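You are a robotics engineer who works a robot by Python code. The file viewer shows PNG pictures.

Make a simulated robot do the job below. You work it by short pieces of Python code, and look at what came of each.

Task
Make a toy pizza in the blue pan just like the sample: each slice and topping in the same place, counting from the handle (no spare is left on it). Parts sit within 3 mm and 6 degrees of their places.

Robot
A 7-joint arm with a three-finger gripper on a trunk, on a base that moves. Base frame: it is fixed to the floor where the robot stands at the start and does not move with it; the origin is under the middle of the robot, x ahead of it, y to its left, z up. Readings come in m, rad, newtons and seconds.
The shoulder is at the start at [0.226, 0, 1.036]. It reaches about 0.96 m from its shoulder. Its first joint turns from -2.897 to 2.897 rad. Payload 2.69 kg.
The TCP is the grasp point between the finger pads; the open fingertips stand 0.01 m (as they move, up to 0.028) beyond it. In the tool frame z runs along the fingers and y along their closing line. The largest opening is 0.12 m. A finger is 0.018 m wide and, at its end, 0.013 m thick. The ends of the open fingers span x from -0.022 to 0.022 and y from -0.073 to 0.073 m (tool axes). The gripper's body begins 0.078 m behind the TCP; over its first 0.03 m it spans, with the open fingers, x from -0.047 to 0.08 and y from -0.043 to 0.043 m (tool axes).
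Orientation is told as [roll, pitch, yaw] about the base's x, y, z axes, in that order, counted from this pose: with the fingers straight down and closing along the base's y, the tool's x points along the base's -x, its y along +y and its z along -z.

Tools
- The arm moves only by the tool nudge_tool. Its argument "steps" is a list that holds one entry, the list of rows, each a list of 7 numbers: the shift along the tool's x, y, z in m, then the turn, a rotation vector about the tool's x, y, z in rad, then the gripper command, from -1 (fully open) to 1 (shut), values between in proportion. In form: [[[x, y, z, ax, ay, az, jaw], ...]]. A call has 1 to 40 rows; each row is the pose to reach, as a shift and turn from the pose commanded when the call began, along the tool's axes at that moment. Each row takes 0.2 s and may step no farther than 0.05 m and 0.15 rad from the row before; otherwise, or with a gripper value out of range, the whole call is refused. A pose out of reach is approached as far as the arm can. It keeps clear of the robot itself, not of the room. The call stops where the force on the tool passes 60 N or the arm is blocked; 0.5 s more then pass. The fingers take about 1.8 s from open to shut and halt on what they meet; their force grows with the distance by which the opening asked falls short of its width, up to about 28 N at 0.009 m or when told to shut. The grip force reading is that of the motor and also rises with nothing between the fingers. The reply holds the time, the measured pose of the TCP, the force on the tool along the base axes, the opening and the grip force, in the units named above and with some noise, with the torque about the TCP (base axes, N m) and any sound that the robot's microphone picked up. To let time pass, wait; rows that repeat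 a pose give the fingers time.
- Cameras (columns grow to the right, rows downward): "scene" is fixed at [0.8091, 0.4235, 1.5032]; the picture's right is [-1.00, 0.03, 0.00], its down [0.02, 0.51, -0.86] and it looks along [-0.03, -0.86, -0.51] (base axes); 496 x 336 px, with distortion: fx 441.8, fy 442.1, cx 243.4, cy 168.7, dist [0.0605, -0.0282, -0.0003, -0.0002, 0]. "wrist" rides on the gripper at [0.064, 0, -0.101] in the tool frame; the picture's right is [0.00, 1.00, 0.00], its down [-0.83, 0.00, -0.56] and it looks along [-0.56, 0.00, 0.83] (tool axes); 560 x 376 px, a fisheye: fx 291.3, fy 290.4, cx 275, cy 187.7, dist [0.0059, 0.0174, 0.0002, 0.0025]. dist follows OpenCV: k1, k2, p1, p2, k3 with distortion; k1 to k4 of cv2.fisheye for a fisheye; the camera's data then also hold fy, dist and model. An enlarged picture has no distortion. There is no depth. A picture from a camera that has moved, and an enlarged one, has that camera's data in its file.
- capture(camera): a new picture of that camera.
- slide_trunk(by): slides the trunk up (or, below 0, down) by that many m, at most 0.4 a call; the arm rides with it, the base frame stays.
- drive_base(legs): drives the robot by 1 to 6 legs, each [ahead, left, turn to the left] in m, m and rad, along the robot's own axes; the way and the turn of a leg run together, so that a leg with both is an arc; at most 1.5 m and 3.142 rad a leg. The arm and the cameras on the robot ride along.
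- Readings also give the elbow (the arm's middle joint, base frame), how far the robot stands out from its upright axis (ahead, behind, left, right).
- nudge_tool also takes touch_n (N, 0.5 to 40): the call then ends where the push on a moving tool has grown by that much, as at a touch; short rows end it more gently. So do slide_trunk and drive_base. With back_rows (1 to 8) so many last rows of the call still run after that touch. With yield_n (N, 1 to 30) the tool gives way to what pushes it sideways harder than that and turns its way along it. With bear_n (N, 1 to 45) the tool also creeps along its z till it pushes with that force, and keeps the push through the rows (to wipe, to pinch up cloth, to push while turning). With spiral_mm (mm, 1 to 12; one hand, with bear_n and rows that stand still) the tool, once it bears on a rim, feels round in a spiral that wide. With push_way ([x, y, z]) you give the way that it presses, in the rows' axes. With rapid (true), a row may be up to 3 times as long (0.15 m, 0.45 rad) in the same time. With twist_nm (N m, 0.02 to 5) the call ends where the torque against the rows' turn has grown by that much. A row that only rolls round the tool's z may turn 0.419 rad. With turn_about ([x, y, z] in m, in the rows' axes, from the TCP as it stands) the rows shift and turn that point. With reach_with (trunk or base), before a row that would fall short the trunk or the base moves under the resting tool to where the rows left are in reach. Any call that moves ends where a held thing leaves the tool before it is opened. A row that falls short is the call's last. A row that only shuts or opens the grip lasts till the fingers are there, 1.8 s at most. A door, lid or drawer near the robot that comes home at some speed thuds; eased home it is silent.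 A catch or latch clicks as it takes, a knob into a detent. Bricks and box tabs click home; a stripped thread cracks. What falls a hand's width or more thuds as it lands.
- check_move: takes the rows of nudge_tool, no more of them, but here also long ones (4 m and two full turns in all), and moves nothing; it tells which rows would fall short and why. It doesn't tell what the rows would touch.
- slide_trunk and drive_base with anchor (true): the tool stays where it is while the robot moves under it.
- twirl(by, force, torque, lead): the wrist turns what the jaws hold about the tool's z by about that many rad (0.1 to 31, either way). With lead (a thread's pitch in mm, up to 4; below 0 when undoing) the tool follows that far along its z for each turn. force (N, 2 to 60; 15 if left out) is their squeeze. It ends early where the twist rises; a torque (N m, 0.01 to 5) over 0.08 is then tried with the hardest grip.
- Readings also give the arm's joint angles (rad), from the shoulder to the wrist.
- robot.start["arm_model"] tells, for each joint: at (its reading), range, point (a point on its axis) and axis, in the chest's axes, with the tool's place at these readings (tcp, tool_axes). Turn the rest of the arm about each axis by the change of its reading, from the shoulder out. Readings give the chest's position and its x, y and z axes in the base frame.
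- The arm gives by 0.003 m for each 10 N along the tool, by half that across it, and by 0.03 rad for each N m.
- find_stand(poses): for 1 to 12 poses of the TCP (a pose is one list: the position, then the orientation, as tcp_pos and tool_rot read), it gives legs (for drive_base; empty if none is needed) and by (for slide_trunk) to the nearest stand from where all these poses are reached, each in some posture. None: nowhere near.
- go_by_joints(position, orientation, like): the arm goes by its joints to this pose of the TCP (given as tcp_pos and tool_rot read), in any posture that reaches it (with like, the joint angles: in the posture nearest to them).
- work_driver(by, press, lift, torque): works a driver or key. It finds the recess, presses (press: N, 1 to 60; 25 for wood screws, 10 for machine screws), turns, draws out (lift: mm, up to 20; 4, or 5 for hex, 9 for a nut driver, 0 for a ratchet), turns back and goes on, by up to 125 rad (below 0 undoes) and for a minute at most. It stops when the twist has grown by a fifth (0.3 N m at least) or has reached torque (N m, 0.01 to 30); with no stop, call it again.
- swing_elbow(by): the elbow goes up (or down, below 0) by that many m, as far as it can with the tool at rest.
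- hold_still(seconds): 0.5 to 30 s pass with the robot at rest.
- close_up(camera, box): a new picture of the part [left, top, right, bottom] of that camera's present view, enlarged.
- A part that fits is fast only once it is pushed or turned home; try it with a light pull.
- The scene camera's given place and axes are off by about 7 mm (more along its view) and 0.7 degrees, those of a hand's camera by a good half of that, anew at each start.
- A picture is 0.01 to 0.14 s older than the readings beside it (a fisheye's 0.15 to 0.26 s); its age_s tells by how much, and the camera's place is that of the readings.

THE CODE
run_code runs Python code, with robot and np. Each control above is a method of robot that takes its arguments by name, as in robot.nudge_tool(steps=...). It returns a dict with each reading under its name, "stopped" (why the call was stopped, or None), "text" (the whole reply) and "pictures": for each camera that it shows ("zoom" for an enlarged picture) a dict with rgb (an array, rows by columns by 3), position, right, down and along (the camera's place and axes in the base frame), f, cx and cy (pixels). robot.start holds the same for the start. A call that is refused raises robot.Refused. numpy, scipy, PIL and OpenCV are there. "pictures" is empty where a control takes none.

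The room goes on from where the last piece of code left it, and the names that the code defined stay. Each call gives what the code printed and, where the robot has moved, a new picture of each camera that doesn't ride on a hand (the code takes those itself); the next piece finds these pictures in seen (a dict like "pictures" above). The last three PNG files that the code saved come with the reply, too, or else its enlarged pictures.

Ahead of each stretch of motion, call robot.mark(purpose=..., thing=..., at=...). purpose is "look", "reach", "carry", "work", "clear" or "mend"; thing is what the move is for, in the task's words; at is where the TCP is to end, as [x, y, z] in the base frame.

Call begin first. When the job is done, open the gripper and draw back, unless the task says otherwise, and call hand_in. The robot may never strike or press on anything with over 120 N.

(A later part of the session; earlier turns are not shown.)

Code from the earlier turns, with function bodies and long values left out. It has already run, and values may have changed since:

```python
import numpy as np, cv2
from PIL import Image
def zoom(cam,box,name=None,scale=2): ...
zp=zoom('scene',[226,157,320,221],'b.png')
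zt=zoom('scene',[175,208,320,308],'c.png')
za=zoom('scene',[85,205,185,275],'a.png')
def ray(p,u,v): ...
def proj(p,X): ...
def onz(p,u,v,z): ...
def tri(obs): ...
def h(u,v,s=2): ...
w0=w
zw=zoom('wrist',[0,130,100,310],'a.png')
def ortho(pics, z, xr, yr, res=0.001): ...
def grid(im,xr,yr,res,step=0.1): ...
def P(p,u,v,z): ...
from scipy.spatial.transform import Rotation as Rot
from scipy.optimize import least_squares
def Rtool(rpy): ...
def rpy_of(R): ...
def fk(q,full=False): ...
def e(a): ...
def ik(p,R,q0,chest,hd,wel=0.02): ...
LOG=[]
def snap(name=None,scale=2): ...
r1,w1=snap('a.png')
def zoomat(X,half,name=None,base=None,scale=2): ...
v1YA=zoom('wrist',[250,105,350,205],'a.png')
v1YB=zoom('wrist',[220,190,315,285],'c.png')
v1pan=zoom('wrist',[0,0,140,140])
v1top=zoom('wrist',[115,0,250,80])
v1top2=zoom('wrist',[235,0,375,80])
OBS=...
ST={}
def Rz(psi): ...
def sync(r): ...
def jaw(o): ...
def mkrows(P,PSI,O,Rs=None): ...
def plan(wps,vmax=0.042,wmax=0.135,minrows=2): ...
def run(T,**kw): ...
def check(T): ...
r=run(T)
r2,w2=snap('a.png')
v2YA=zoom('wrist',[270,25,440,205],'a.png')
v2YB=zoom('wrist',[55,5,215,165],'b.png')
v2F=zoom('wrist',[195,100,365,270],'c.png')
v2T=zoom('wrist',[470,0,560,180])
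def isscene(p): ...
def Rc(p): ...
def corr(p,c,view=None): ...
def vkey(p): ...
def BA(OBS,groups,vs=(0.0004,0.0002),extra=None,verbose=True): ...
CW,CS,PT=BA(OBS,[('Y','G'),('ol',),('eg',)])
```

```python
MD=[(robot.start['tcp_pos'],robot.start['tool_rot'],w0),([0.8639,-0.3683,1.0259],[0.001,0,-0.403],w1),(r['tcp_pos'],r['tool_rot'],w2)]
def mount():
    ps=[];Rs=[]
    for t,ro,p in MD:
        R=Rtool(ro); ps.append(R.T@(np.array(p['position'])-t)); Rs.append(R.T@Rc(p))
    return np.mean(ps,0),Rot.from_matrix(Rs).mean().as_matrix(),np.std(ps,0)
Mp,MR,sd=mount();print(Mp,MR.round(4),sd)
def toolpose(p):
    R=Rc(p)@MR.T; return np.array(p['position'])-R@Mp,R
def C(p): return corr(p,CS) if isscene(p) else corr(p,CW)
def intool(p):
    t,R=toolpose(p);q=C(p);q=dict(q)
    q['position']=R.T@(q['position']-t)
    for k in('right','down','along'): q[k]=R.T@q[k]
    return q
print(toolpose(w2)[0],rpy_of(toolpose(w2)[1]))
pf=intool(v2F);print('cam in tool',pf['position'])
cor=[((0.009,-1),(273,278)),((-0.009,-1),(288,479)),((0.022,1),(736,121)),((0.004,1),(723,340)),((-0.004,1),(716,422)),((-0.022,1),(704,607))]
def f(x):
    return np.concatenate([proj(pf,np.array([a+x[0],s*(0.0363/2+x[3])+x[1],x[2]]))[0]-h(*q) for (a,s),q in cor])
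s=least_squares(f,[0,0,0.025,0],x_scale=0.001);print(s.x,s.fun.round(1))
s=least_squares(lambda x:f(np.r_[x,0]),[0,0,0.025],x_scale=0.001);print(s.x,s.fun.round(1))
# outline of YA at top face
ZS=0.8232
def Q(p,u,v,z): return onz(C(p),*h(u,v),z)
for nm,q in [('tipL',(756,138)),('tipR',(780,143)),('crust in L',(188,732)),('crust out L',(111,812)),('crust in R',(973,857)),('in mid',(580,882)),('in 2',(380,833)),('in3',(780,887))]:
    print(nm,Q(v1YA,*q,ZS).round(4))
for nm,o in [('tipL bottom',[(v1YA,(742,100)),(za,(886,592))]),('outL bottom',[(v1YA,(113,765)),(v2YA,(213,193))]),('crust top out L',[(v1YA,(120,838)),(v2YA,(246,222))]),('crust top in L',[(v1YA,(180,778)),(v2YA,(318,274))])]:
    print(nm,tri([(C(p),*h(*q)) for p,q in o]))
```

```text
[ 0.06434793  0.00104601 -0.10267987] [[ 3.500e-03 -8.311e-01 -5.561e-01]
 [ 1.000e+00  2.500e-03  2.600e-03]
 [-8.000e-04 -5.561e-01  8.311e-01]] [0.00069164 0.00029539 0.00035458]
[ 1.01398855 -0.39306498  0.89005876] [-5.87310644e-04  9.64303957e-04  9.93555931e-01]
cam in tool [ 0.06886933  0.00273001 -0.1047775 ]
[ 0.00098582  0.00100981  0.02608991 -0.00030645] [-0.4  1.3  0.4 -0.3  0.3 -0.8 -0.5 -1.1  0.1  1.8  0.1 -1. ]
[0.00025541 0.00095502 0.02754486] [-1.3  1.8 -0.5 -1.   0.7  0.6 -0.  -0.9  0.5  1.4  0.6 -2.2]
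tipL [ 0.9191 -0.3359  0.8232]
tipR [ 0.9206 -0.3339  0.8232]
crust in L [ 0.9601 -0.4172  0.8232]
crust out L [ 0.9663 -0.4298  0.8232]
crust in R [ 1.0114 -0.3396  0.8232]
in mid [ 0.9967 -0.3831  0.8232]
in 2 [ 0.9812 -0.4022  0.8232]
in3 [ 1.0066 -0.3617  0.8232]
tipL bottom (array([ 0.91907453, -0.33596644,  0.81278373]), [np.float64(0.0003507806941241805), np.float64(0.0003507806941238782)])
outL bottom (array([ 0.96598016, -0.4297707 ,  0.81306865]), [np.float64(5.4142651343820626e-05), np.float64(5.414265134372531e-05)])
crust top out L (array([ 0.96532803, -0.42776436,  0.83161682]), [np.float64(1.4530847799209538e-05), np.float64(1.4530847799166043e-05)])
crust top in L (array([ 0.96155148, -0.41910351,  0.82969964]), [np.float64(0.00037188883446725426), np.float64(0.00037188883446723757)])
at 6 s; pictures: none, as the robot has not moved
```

```python
def circfit(P):
    P=np.array(P)[:,:2];A=np.c_[2*P,np.ones(len(P))];s=np.linalg.lstsq(A,(P**2).sum(1),rcond=None)[0]
    c=s[:2];R=np.sqrt(s[2]+c@c);return c,R,np.linalg.norm(P-c,axis=1)-R
pin=[Q(v1YA,*q,ZS) for q in [(190,733),(280,791),(380,835),(480,866),(580,884),(680,891),(780,888),(880,877),(973,857)]]
print(circfit(pin))
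A0=PT['YA0'][:2];mid=(PT['YA1']+PT['YA2'])[:2]/2;th=np.arctan2(*(mid-A0)[::-1]);print('theta',np.degrees(th),np.linalg.norm(mid-A0),np.linalg.norm(PT['YA1']-PT['YA2']))
def loc(X,o,th): x=np.array(X)[:2]-o;return np.array([x@e(th),x@e(th+np.pi/2)])
for nm,p,q,z in [('tipL',v1YA,(756,138),ZS),('tipR',v1YA,(780,143),ZS),('inL',v1YA,(188,732),ZS),('outL',v1YA,(111,812),ZS),('inR',v1YA,(973,857),ZS),('inL2',v2YA,(338,284),ZS),('tipL2',v2YA,(925,695),ZS),('tipR2',v2YA,(921,714),ZS),('outmid2',v2YA,(84,690),ZS+0.003),('inmid2',v2YA,(199,690),ZS+0.003)]:
    print(nm,(loc(Q(p,*q,z),A0,th)*1000).round(1))
Image.fromarray(v1pan['rgb']).resize((1120,1120),Image.BICUBIC).save('a.png')
def orthoC(pics,z,c,half,res=0.00025):
    return ortho([C(p) for p in pics],z,(c[0]-half,c[0]+half),(c[1]-half,c[1]+half),res)
Image.fromarray(orthoC([v1YA],ZS,(0.97,-0.37),0.07,0.000125)).save('b.png')
```

```text
(array([ 0.91538625, -0.33222088]), np.float64(0.09618634394901988), array([-2.00771112e-04,  1.79050531e-04,  1.00640800e-04,  1.12881715e-04,
       -8.30312595e-06, -1.39434299e-04, -2.15601070e-04,  1.67382449e-05,
        1.53835710e-04]))
theta -33.53755545129299 0.03389136978061513 0.03787188829429979
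tipL [-33.5  -1.4]
tipR [-33.4   1.1]
inL [ 45.6 -46.5]
outL [ 57.7 -53.5]
inR [45.5 46.5]
inL2 [ 44.5 -46. ]
tipL2 [-33.5  -1. ]
tipR2 [-33.8   1.4]
outmid2 [70.8 -2. ]
inmid2 [56.8 -2.1]
at 6 s; pictures: a.png, b.png
```

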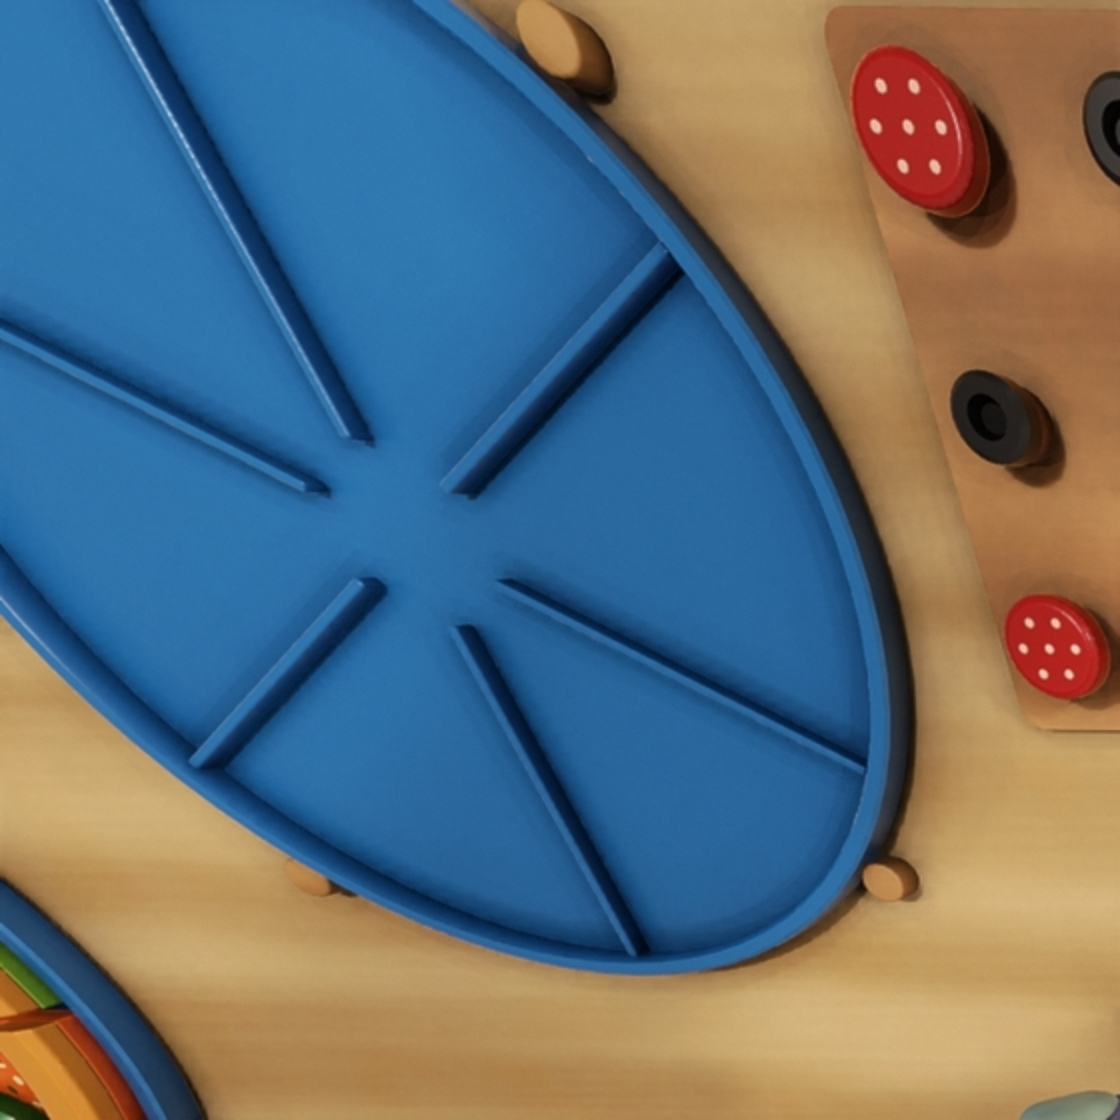

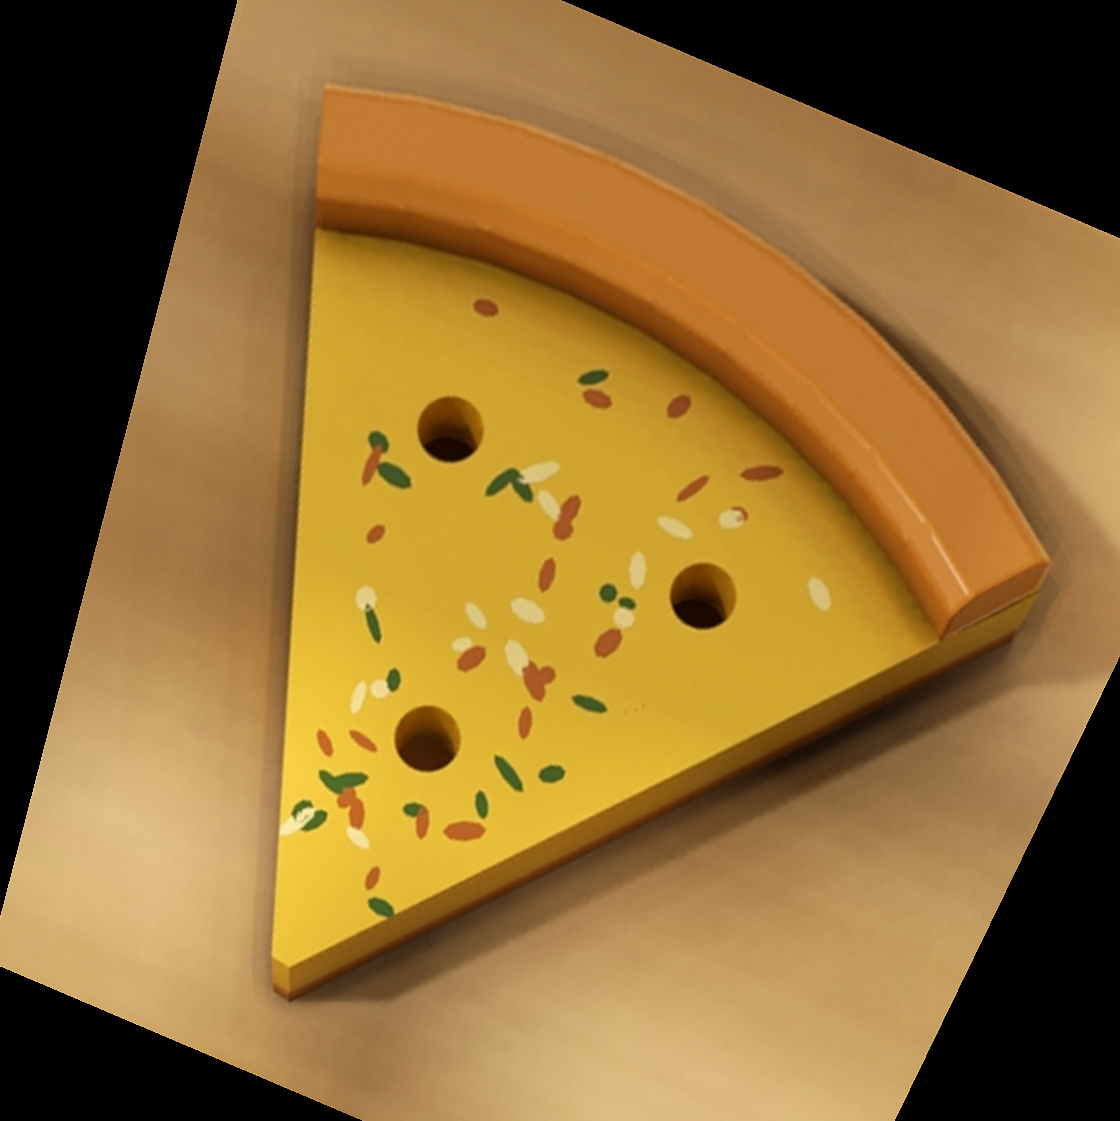

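```python
FO=np.array([0.0003,0.00095,0.0]); TIP=0.0277
def tcp_for(xy,ztip,psi): 
    p=np.r_[xy,ztip+TIP]-Rz(psi)@FO; return p
oYA=A0-0.0387*e(th); thYA=th
psi=thYA+np.pi/2
G=tcp_for(oYA+0.1019*e(thYA),ZS+0.0015,psi);print(G,np.degrees(psi))
robot.mark(purpose='reach',thing='yellow slice',at=list(map(float,G)))
T=plan([(G+[0,0,0.018],psi,0.034),(G,psi,0.032)],vmax=0.012)
r=run(T,touch_n=4)
r3,w3=snap('a.png');MD.append((r['tcp_pos'],r['tool_rot'],w3))
v3=zoom('wrist',[195,80,365,250],'b.png')
print(toolpose(w3)[0]-G,rpy_of(toolpose(w3)[1]),psi)
```

```text
[ 1.00143345 -0.38844297  0.8524    ] 56.46244454870701
t 7.9 tcp [1.0027, -0.3885, 0.8529] err mm [ 1.3 -0.1  0.5] rot [0.0, 0.001, 0.985] (0.985) F [0.5, -0.7, -0.3] open 0.0322 grip 0.1 stop None
   q [-1.004, 1.772, 1.646, 1.515, 1.367, 1.508, 1.257] elbow [0.7495, -0.1298, 1.1044] trunk [-0.613, 0.0] []
[-0.00015741  0.00033152  0.00132623] [-0.00146735 -0.00162112  0.98478694] 0.9854555610996611
at 8 s; pictures: scene, a.png, b.png
```

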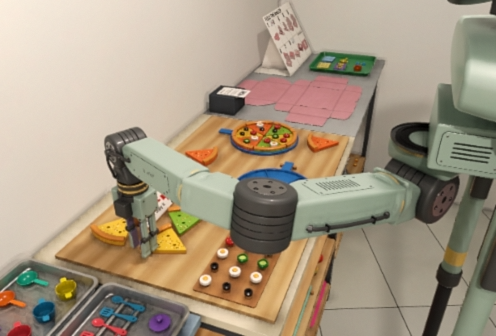

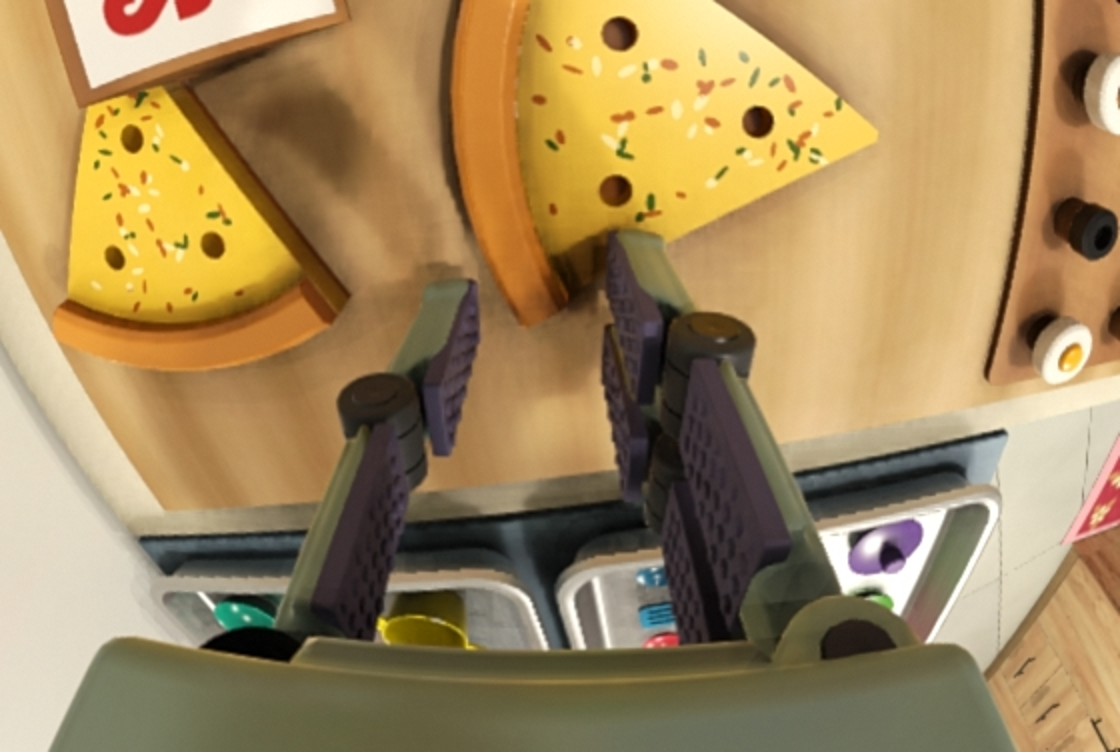

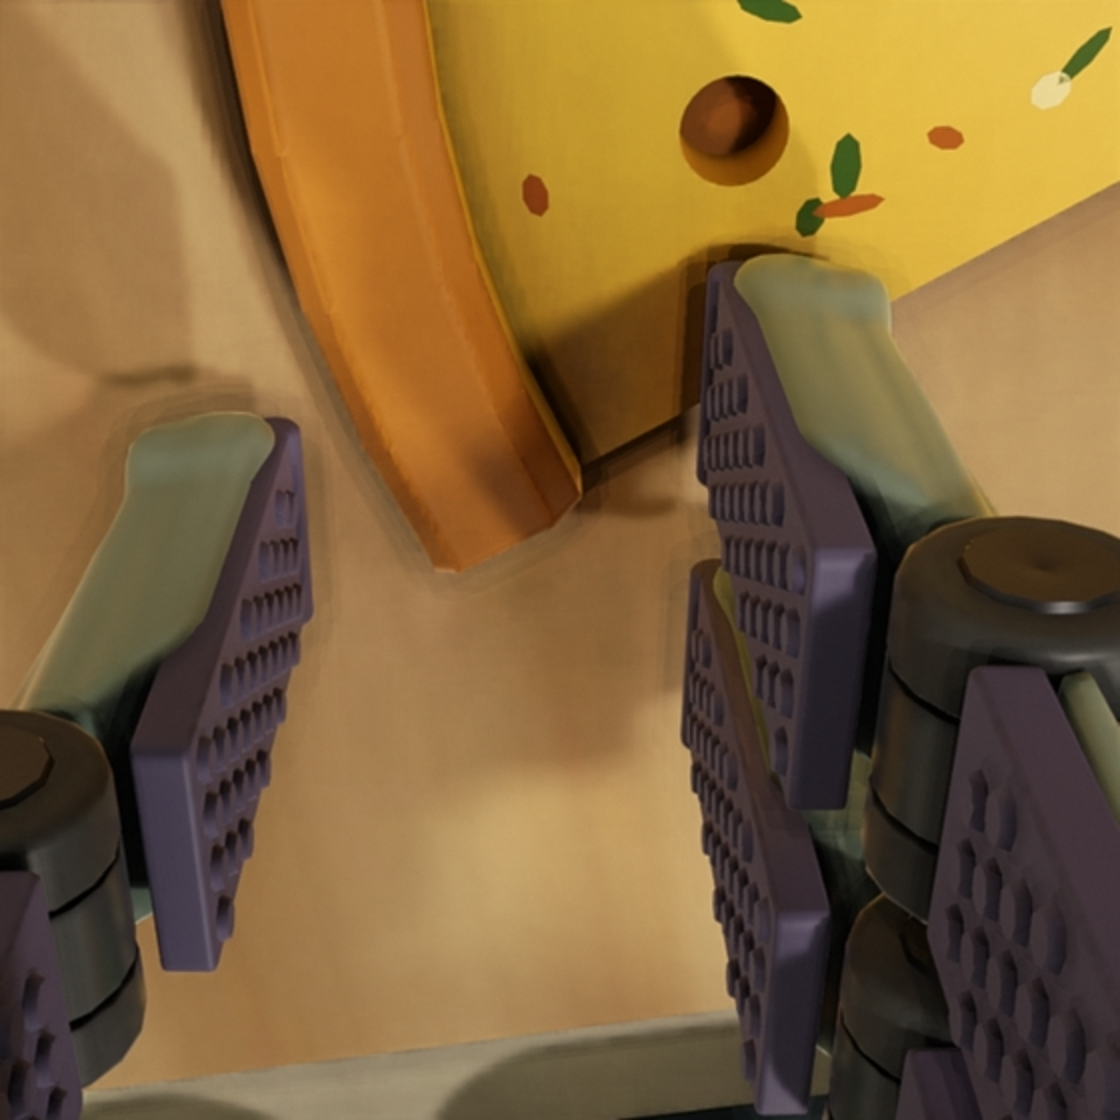

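```python
v3YA=zoom('wrist',[220,0,450,170],'a.png')
v3YB=zoom('wrist',[20,35,185,195],'b.png')
z3=zoom('scene',[70,170,290,320],'c.png')
print(LOG[-1])
```

```text
time_s: 7.9
tcp_pos: [1.0027, -0.3885, 0.8529]
tool_rot: [0.0, 0.001, 0.985]
ft_force: [0.5, -0.7, -0.3]
wrist_torque: [-0.02, 0.0, 0.01]
opening: 0.0322
finger_force: 0.1
joint angles: [-1.004, 1.772, 1.646, 1.515, 1.367, 1.508, 1.257]
elbow: [0.7495, -0.1298, 1.1044]
joints allow a turn about the tool's z of: [1.745, -4.363]
trunk travel left (down, up): [-0.613, 0.0]
robot x, y, heading: [0.2285, -0.2084, -0.403]
stands out: [0.828, 0.306, 0.351, 0.306]
chest position: [0.347, -0.2593, 1.0349]
chest axes: [[0.9196, -0.3929, -0.0001], [0.3929, 0.9196, 0.0], [0.0001, 0.0, 1.0]]
at 8 s; pictures: a.png, b.png, c.png
```

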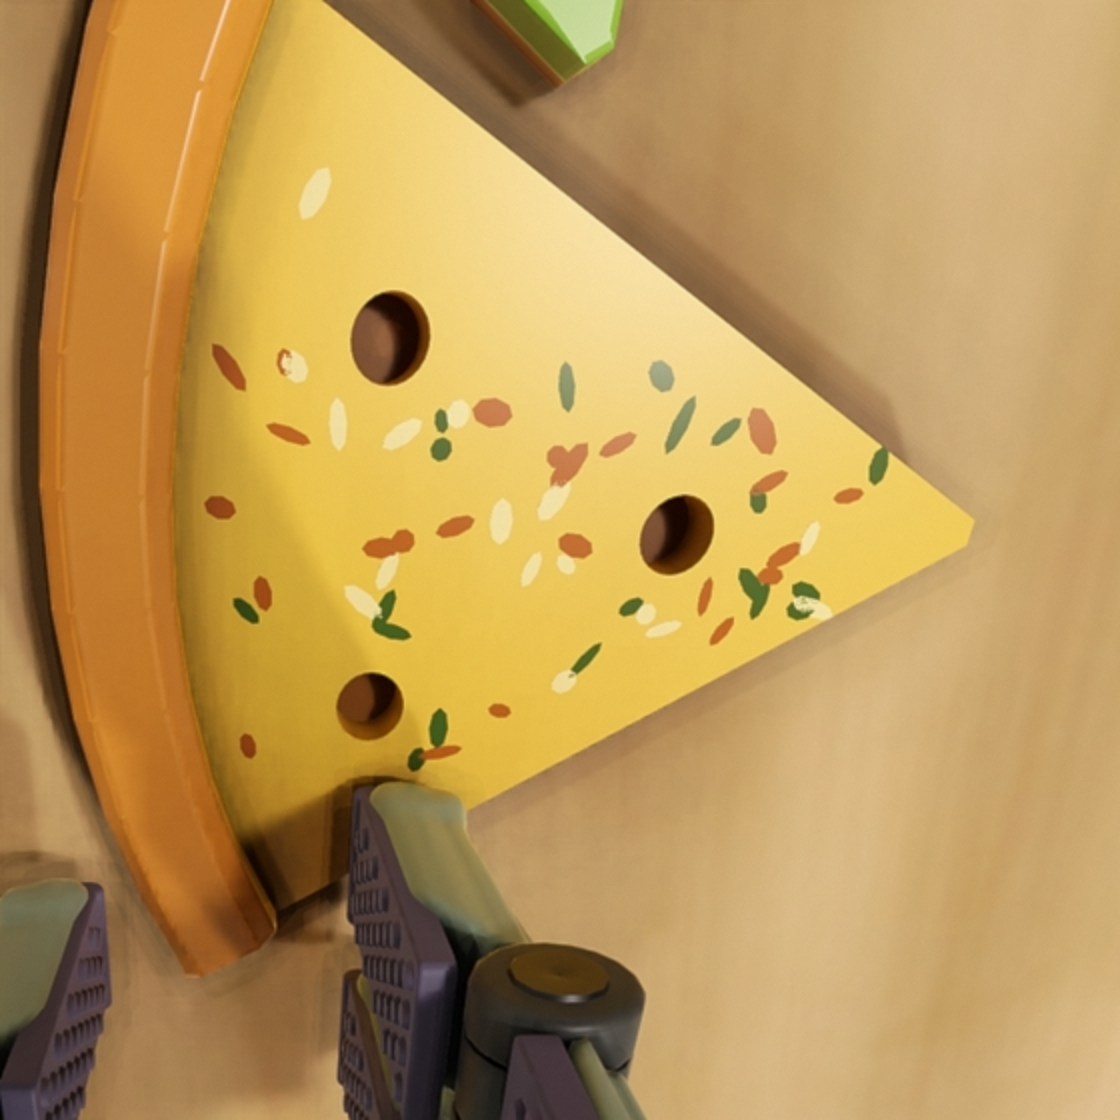

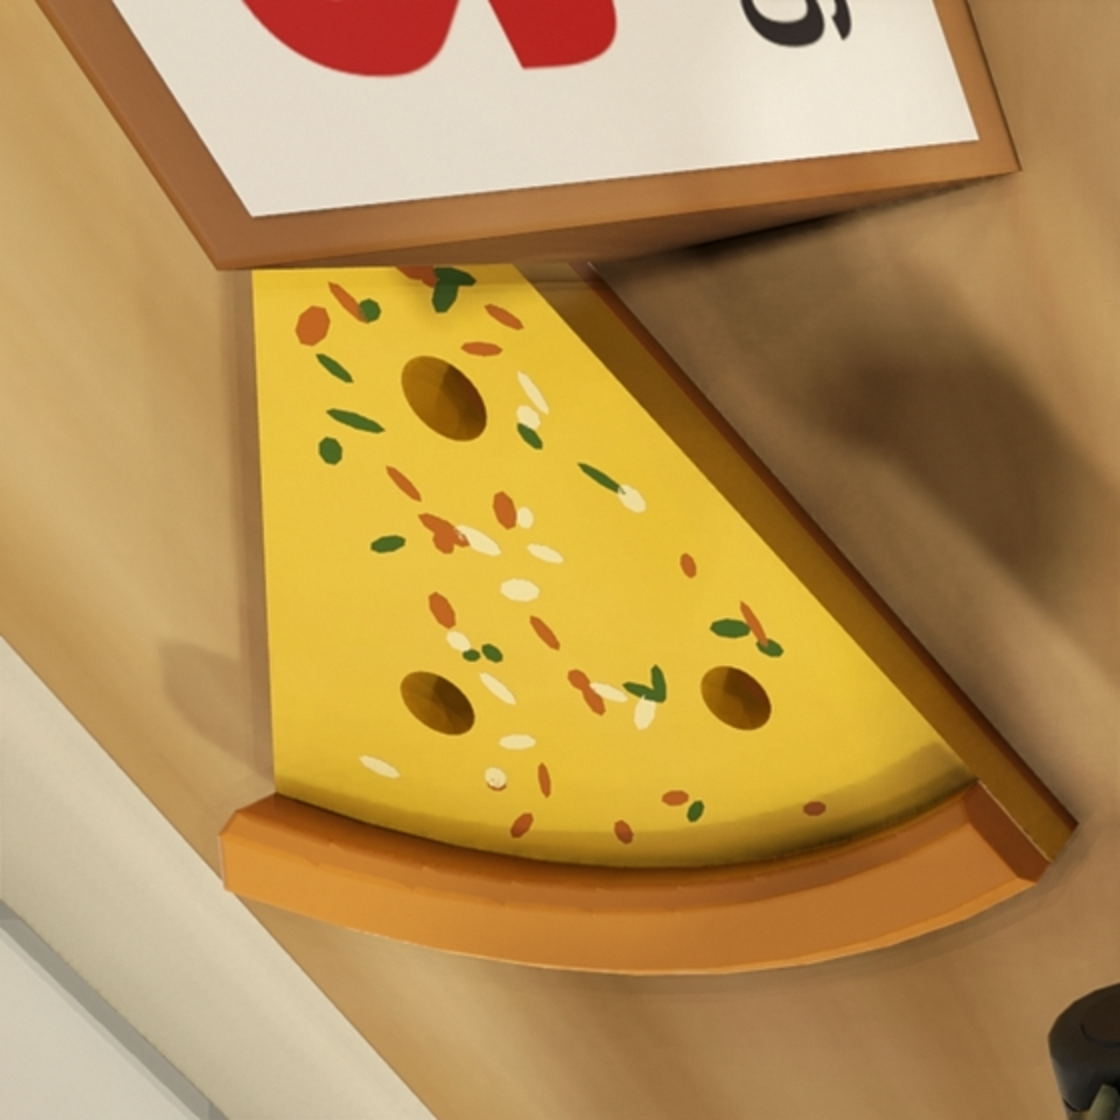

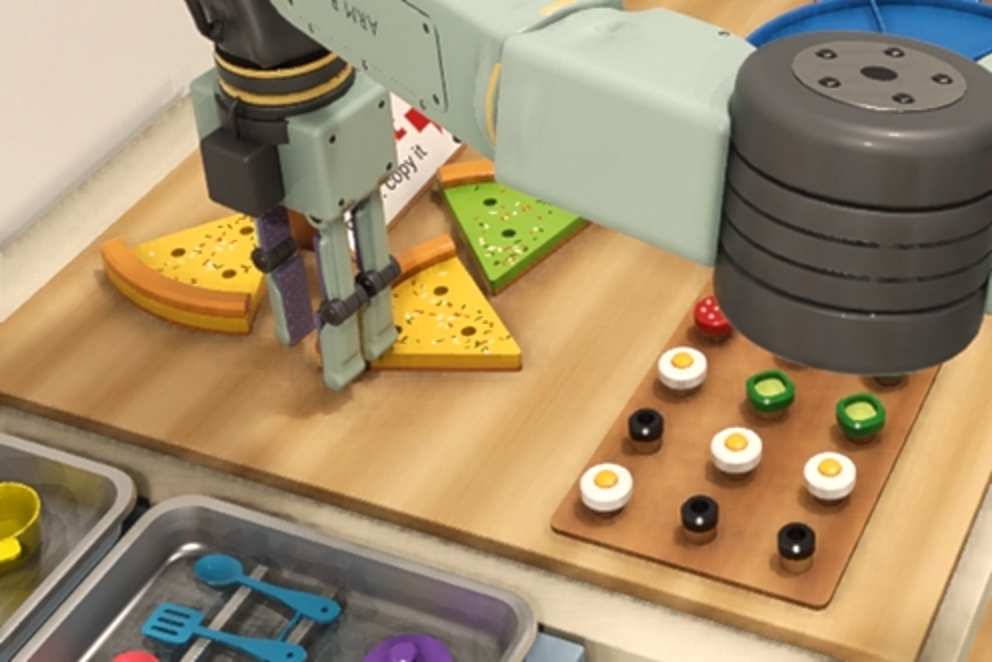

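```python
from scipy.ndimage import map_coordinates, gaussian_filter
def sample(pc,P,img=None):
    uv=proj(pc,P); img=pc['rgb'] if img is None else img
    return np.stack([map_coordinates(img[...,k].astype(float),[uv[:,1],uv[:,0]],order=1,mode='nearest') for k in range(3)],1)
def find_circle(pc,c0,z,R=0.00415,search=0.003,band=0.0007,sign=1,n=72,mask=None):
    """pc: corrected picture; dark inside (sign 1). returns centre xy, radius, rms, inlier share"""
    a=np.linspace(0,2*np.pi,n,endpoint=False);E=np.stack([np.cos(a),np.sin(a)],1)
    if mask is not None: E=E[mask(a)]
    c=np.array(c0[:2],float)
    if search>0:
        res=0.0002;g=np.arange(-search-R-0.002,search+R+0.002,res);X,Y=np.meshgrid(g,g,indexing='ij')
        I=sample(pc,np.stack([X.ravel()+c[0],Y.ravel()+c[1],np.full(X.size,z)],1)).reshape(X.shape+(3,))
        I=np.log(I.sum(2)+30)
        gs=np.arange(-search,search+1e-9,res);A,B=np.meshgrid(gs,gs,indexing='ij');sc=np.zeros(A.shape)
        for ee in E[::2]:
            o=map_coordinates(I,[(A+ee[0]*(R+0.0005)-g[0])/res,(B+ee[1]*(R+0.0005)-g[0])/res],order=1)
            i=map_coordinates(I,[(A+ee[0]*(R-0.0005)-g[0])/res,(B+ee[1]*(R-0.0005)-g[0])/res],order=1)
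            sc+=np.clip(sign*(o-i),-0.1,0.25) if sign else np.clip(np.abs(o-i),0,0.25)
        k=np.unravel_index(np.argmax(sc),sc.shape);c=c+[A[k],B[k]]
    Rr=R
    for it in range(3):
        rs=np.arange(-band,band+1e-9,0.00004)+Rr
        P=c[None,None]+E[:,None]*rs[None,:,None]
        I=sample(pc,np.c_[P.reshape(-1,2),np.full(P.size//2,z)]).reshape(len(E),len(rs),3)
        G_=gaussian_filter(I,(0,2,0),order=(0,1,0),mode='nearest')
        g_=sign*G_.sum(2) if sign else np.linalg.norm(G_,axis=2)
        k=g_.argmax(1);pts=c+E*rs[k][:,None]
        s=least_squares(lambda x:(np.linalg.norm(pts-x[:2],axis=1)-x[2])*1e3,np.r_[c,Rr],loss='cauchy',f_scale=0.08,x_scale=1e-3)
        c=s.x[:2];Rr=s.x[2]
    inl=np.abs(s.fun)<0.2
    return c,Rr,np.sqrt(np.mean(s.fun[inl]**2)),inl.mean()
HOLES={'Y':np.array([[0.0387,0],[0.0726,-0.01894],[0.0726,0.01894]])}
def fitpose(model,pts):
    model=np.array(model);pts=np.array(pts);a=model-model.mean(0);b=pts-pts.mean(0)
    th=np.arctan2((a[:,0]*b[:,1]-a[:,1]*b[:,0]).sum(),(a*b).sum());R=np.array([e(th),e(th+np.pi/2)]).T
    o=pts.mean(0)-R@model.mean(0);sc=np.sqrt((b**2).sum()/(a**2).sum())
    return o,th,sc
hs=[find_circle(C(v3YA),Q(v3YA,*q,ZS),ZS) for q in [(677,534),(390,337),(370,706)]]
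for x in hs: print(x)
print(fitpose(HOLES['Y'],[x[0] for x in hs]),oYA,thYA)
hb=[find_circle(C(v3YB),PT[k],ZS) for k in ['YB0','YB2','YB1']]
for x,k in zip(hb,['YB0','YB2','YB1']): print(x,PT[k])
print(fitpose(HOLES['Y'],[x[0] for x in hb]))
for v in (v1YB,v2YB):
    hb=[find_circle(C(v),PT[k],ZS) for k in ['YB0','YB2','YB1']];print(fitpose(HOLES['Y'],[x[0] for x in hb]),[x[1] for x in hb])
```

```text
(array([ 0.9300419 , -0.40154885]), np.float64(0.004069640495528862), np.float64(0.029032981018724903), np.float64(1.0))
(array([ 0.94788452, -0.43546811]), np.float64(0.004074106043500519), np.float64(0.023627333287098432), np.float64(1.0))
(array([ 0.96828795, -0.40413958]), np.float64(0.0040751169296072), np.float64(0.03461973219981306), np.float64(1.0))
(array([ 0.89736731, -0.38027143]), np.float64(-0.5771464735022018), np.float64(0.9870376312776377)) [ 0.91553978 -0.3318701 ] -0.5853407656952354
(array([ 1.06116338, -0.4935533 ]), np.float64(0.004073288933804662), np.float64(0.02580059809659495), np.float64(1.0)) [ 1.06290326 -0.49472216  0.82321795]
(array([ 1.09494707, -0.47545993]), np.float64(0.0040720598969274996), np.float64(0.03512350580733477), np.float64(1.0)) [ 1.09713306 -0.47632506  0.82320776]
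(array([ 1.06346659, -0.45533134]), np.float64(0.004072007775741489), np.float64(0.03943863711290733), np.float64(1.0)) [ 1.06519424 -0.45596681  0.82320724]
(array([ 1.04014386, -0.52640988]), np.float64(1.0013960433849105), np.float64(0.9864669419431208))
(array([ 1.04217135, -0.52737571]), np.float64(1.0032318701652192), np.float64(0.9998548417918206)) [np.float64(0.00409564793449974), np.float64(0.004112613951513568), np.float64(0.004113152819413346)]
(array([ 1.04214799, -0.52735215]), np.float64(1.0019822591676257), np.float64(0.9997214357383043)) [np.float64(0.0041274818556379335), np.float64(0.004123075584982861), np.float64(0.00411139467405883)]
at 8 s; pictures: none, as the robot has not moved
```

```python
for v in (w3,v3,v3YA,v3YB): print(v['position'],v['along'],v['age_s'])
vv=zoom('wrist',[220,0,450,170]);print(vv['position'],vv['age_s'])
for v in (w3,v3YA,vv):
    hs=[find_circle(C(v),q[0],ZS) for q in hs]
    print(fitpose(HOLES['Y'],[x[0] for x in hs]),[round(x[1],5) for x in hs])
```

```text
[ 0.9646 -0.4412  0.9563] [ 0.3071  0.4652 -0.8303] 0.164
[ 0.9646 -0.4412  0.9563] [ 0.3071  0.4652 -0.8303] 0.164
[ 0.9646 -0.4412  0.9563] [ 0.3071  0.4652 -0.8303] 0.164
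[ 0.9646 -0.4412  0.9563] [ 0.3071  0.4652 -0.8303] 0.164
[ 0.9646 -0.4412  0.9563] 0.164
(array([ 0.89744218, -0.38057037]), np.float64(-0.5770832708444219), np.float64(0.985076912124824)) [np.float64(0.00396), np.float64(0.00398), np.float64(0.00394)]
(array([ 0.89736687, -0.38027192]), np.float64(-0.5771818339461772), np.float64(0.9870039067969232)) [np.float64(0.00407), np.float64(0.00407), np.float64(0.00408)]
(array([ 0.89736833, -0.38027068]), np.float64(-0.5772051420738844), np.float64(0.9871038756300896)) [np.float64(0.00407), np.float64(0.00407), np.float64(0.00407)]
at 8 s; pictures: 042_zoom.png
```

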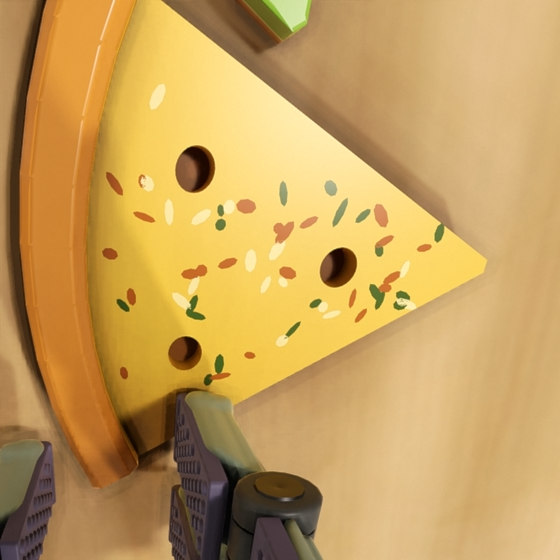

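```python
zz=ZS-0.00177
hs=[find_circle(C(v3YA),q[0],zz) for q in hs];oA,tA,sc=fitpose(HOLES['Y'],[x[0] for x in hs]);print(oA,np.degrees(tA),sc)
hb=[find_circle(C(v3YB),PT[k],zz) for k in ['YB0','YB2','YB1']];print(fitpose(HOLES['Y'],[x[0] for x in hb]))
Gn=tcp_for(oA+0.1019*e(tA),ZS+0.0015,tA+np.pi/2);print(Gn,ST['R'].T@(Gn-ST['p']))
# sign corners
for nm,o in [('sign top',[(v1YB,(223,701)),(v2YB,(454,323))]),('sign foot',[(v1YB,(240,135)),(v2YB,(1076,250))])]:
    print(nm,tri([(C(p),*h(*q)) for p,q in o]))
```

```text
[ 0.89721088 -0.37987286] -33.07311879298256 0.9999457361086136
(array([ 1.04161707, -0.52681278]), np.float64(1.0014221592892607), np.float64(0.9993759302995733))
[ 0.98356031 -0.43574763  0.8524    ] [ 0.04930418 -0.01123735  0.        ]
sign top (array([ 1.0422361 , -0.49592801,  0.85880308]), [np.float64(0.00013842466191717702), np.float64(0.00013842466191731954)])
sign foot (array([ 0.99862492, -0.4769222 ,  0.81111527]), [np.float64(9.660627520651376e-05), np.float64(9.660627520664408e-05)])
at 8 s; pictures: none, as the robot has not moved
```

```python
psi=tA+np.pi/2;G=tcp_for(oA+np.array([0.0004,-0.0004])+0.1019*e(tA),ZS+0.0013,psi)
robot.mark(purpose='mend',thing='yellow slice',at=list(map(float,G)))
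p0=ST['p']
T=plan([(p0+(G-p0)*0.15+[0,0,0.011],psi,0.032),(p0+(G-p0)*0.9+[0,0,0.011],psi,0.032),(G,psi,0.032)],vmax=0.016)
T=np.vstack([T,T[-1]])
r=run(T)
r4,w4=snap('a.png');MD.append((r['tcp_pos'],r['tool_rot'],w4))
v4=zoom('wrist',[200,40,450,290],'b.png')
print(toolpose(w4)[0]-G,rpy_of(toolpose(w4)[1]),psi)
def slice_pts(kind,o,th): return [o+a*e(th)+b*e(th+np.pi/2) for a,b in HOLES[kind]]
for q in slice_pts('Y',oA,tA): print(q,find_circle(C(v4),q,ZS))
```

```text
t 9.5 tcp [0.9838, -0.4369, 0.8551] err mm [-0.2 -0.8  2.9] rot [0.0, -0.002, 0.995] (0.994) F [-1.1, 0.2, 0.1] open 0.0322 grip 0.1 stop None
   q [-0.932, 1.778, 1.646, 1.546, 1.361, 1.501, 1.143] elbow [0.7637, -0.1491, 1.1068] trunk [-0.613, 0.0] []
[ 0.0011356  -0.0001017   0.00152551] [-9.36922958e-04 -1.61969050e-03  9.96686832e-01] 0.993561509954138
[ 0.92964051 -0.40099179] (array([ 0.93053039, -0.40350148]), np.float64(0.004047128961594456), np.float64(0.046234285178188374), np.float64(1.0))
[ 0.94771213 -0.43536257] (array([ 0.94847983, -0.43741223]), np.float64(0.004059789678808784), np.float64(0.06062891125099991), np.float64(0.7777777777777778))
[ 0.96838358 -0.40362008] (array([ 0.97077512, -0.40174614]), np.float64(0.004484197133805072), np.float64(0.10291397824184764), np.float64(0.4305555555555556))
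at 9 s; pictures: scene, a.png, b.png
```

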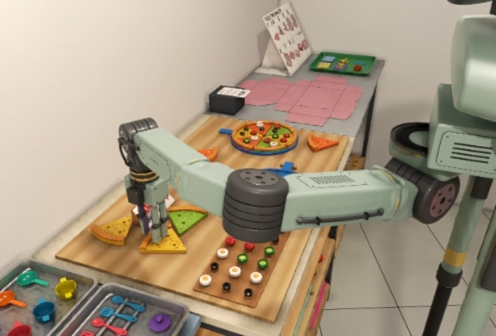

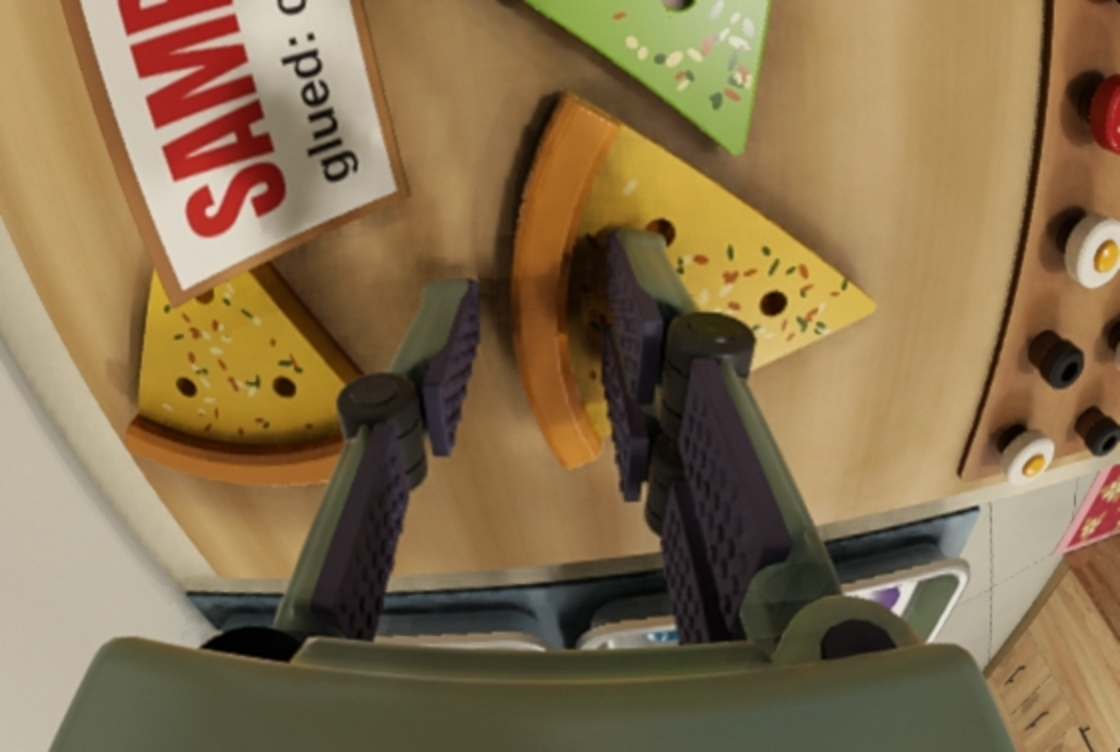

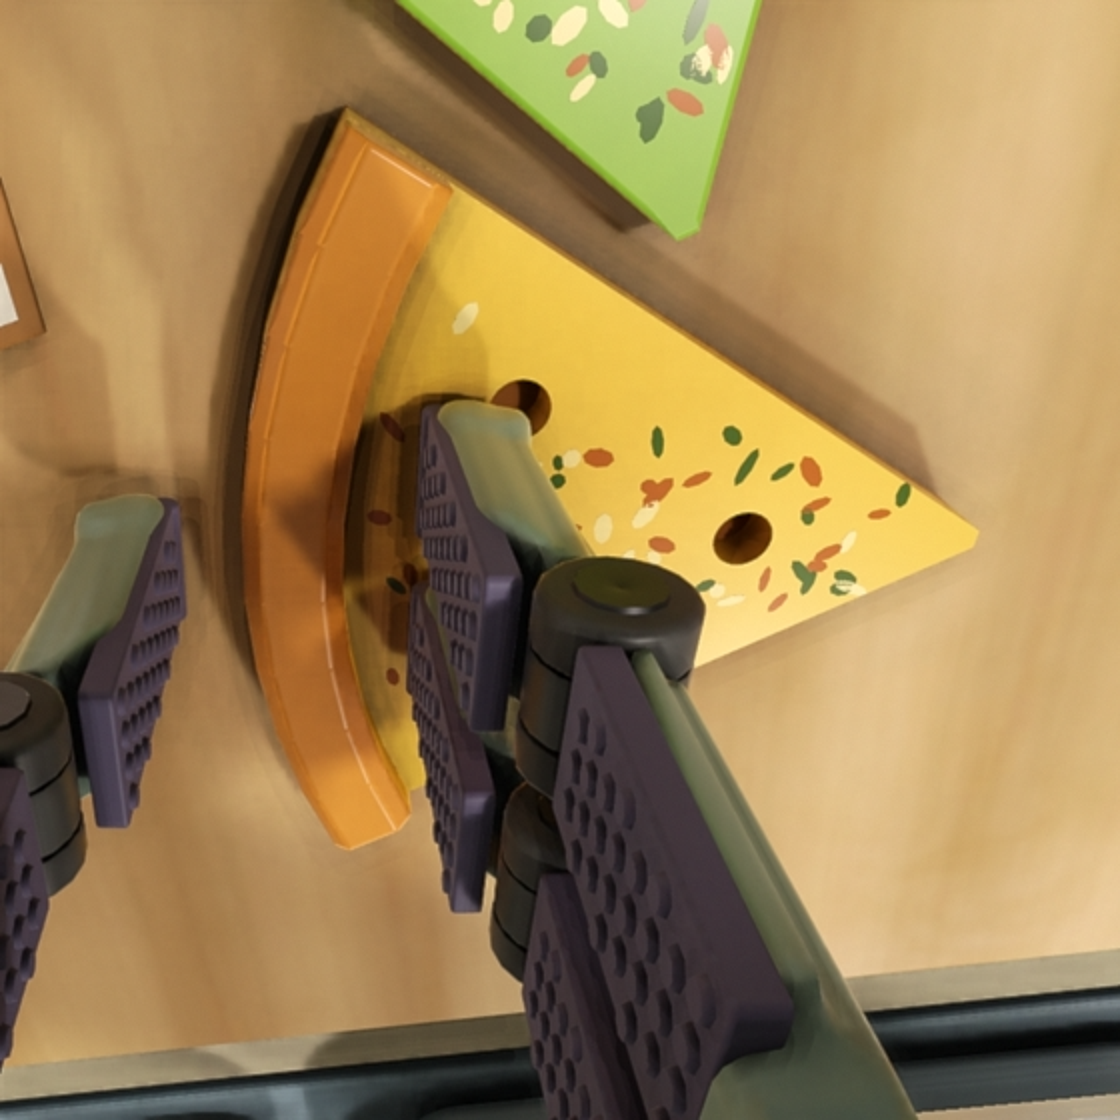

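```python
robot.mark(purpose='reach',thing='yellow slice',at=list(map(float,G)))
def still(o,n=1): return np.array([[*ST['p'],ST['psi'],o]]*n)
r=run(still(0.008,2))
r5,w5=snap();MD.append((r['tcp_pos'],r['tool_rot'],w5))
v5=zoom('wrist',[200,40,450,290],'b.png')
print(toolpose(w5)[0]-G,rpy_of(toolpose(w5)[1]),psi)
for q in slice_pts('Y',oA,tA)[:2]: print(q,find_circle(C(v5),q,ZS))
v5b=zoom('wrist',[60,130,170,240])
for k in ['YB2','YB1']: print(PT[k],find_circle(C(v5b),PT[k],ZS))
```

```text
t 11.5 tcp [0.9838, -0.4366, 0.8551] err mm [-0.2 -0.5  2.9] rot [-0.002, -0.004, 0.995] (0.994) F [-0.4, 0.9, 2.5] open 0.016 grip 18.5 stop None
   q [-0.932, 1.778, 1.646, 1.548, 1.363, 1.501, 1.145] elbow [0.7637, -0.1491, 1.1068] trunk [-0.613, 0.0] []
[0.00107221 0.00019829 0.00153837] [-0.00121448 -0.00181388  0.99665189] 0.993561509954138
[ 0.92964051 -0.40099179] (array([ 0.93211383, -0.40246813]), np.float64(0.004101634190208968), np.float64(0.040014220530585204), np.float64(1.0))
[ 0.94771213 -0.43536257] (array([ 0.95005111, -0.43683126]), np.float64(0.004111676055169157), np.float64(0.03784821578325457), np.float64(1.0))
[ 1.09713306 -0.47632506  0.82320776] (array([ 1.09757753, -0.47655546]), np.float64(0.004128905461187183), np.float64(0.02191525852736652), np.float64(1.0))
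[ 1.06519424 -0.45596681  0.82320724] (array([ 1.06571798, -0.45628108]), np.float64(0.004130520589047119), np.float64(0.025313573881373723), np.float64(1.0))
at 12 s; pictures: scene, b.png
```

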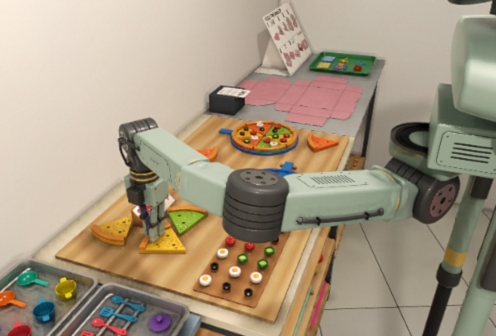

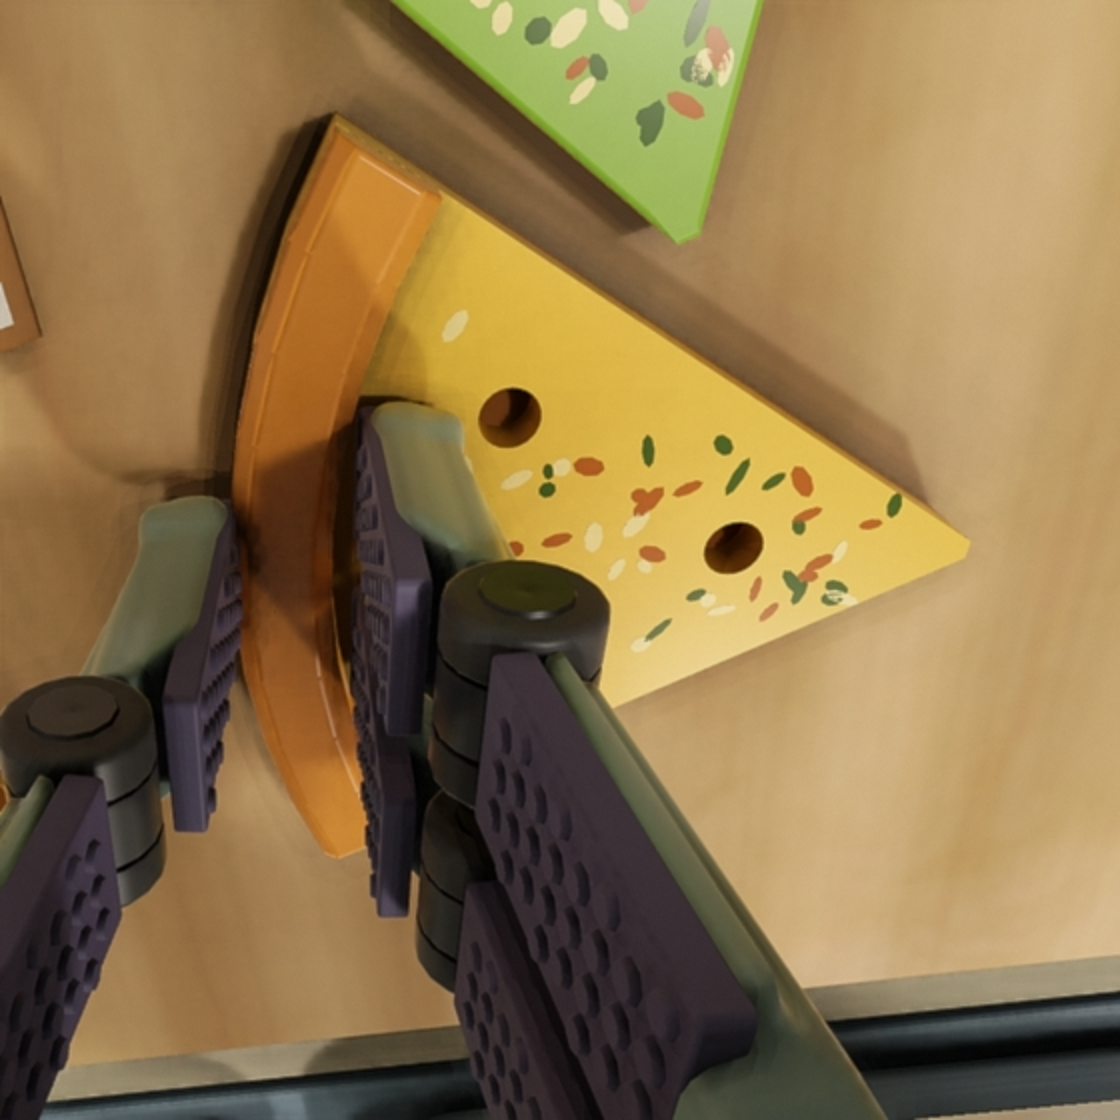

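```python
def held_pose(v,pts,kind,idx,z):
    """slice pose in the tool frame from a settled view; z = world height of its top"""
    hs=[find_circle(C(v),pts[i],z)[0] for i in idx]
    o,th,sc=fitpose(HOLES[kind][idx],hs); t,R=toolpose(v)
    ot=R.T@(np.r_[o,z]-t); dt=R.T@np.r_[e(th),0]
    return ot,dt,sc
hp=held_pose(v5,slice_pts('Y',oA,tA),'Y',[0,1],ZS);print(hp)
pc0=(0.682,-0.625)
a=orthoC([v1pan],0.821,pc0,0.14,0.00025);b=orthoC([zp],0.821,pc0,0.14,0.00025)
Image.fromarray(a).save('a.png');Image.fromarray(b).save('b.png')
```

```text
(array([0.00043189, 0.10138413, 0.03041453]), array([ 0.00606598, -0.99998088,  0.00120346]), np.float64(0.9982202308791555))
at 12 s; pictures: a.png, b.png
```

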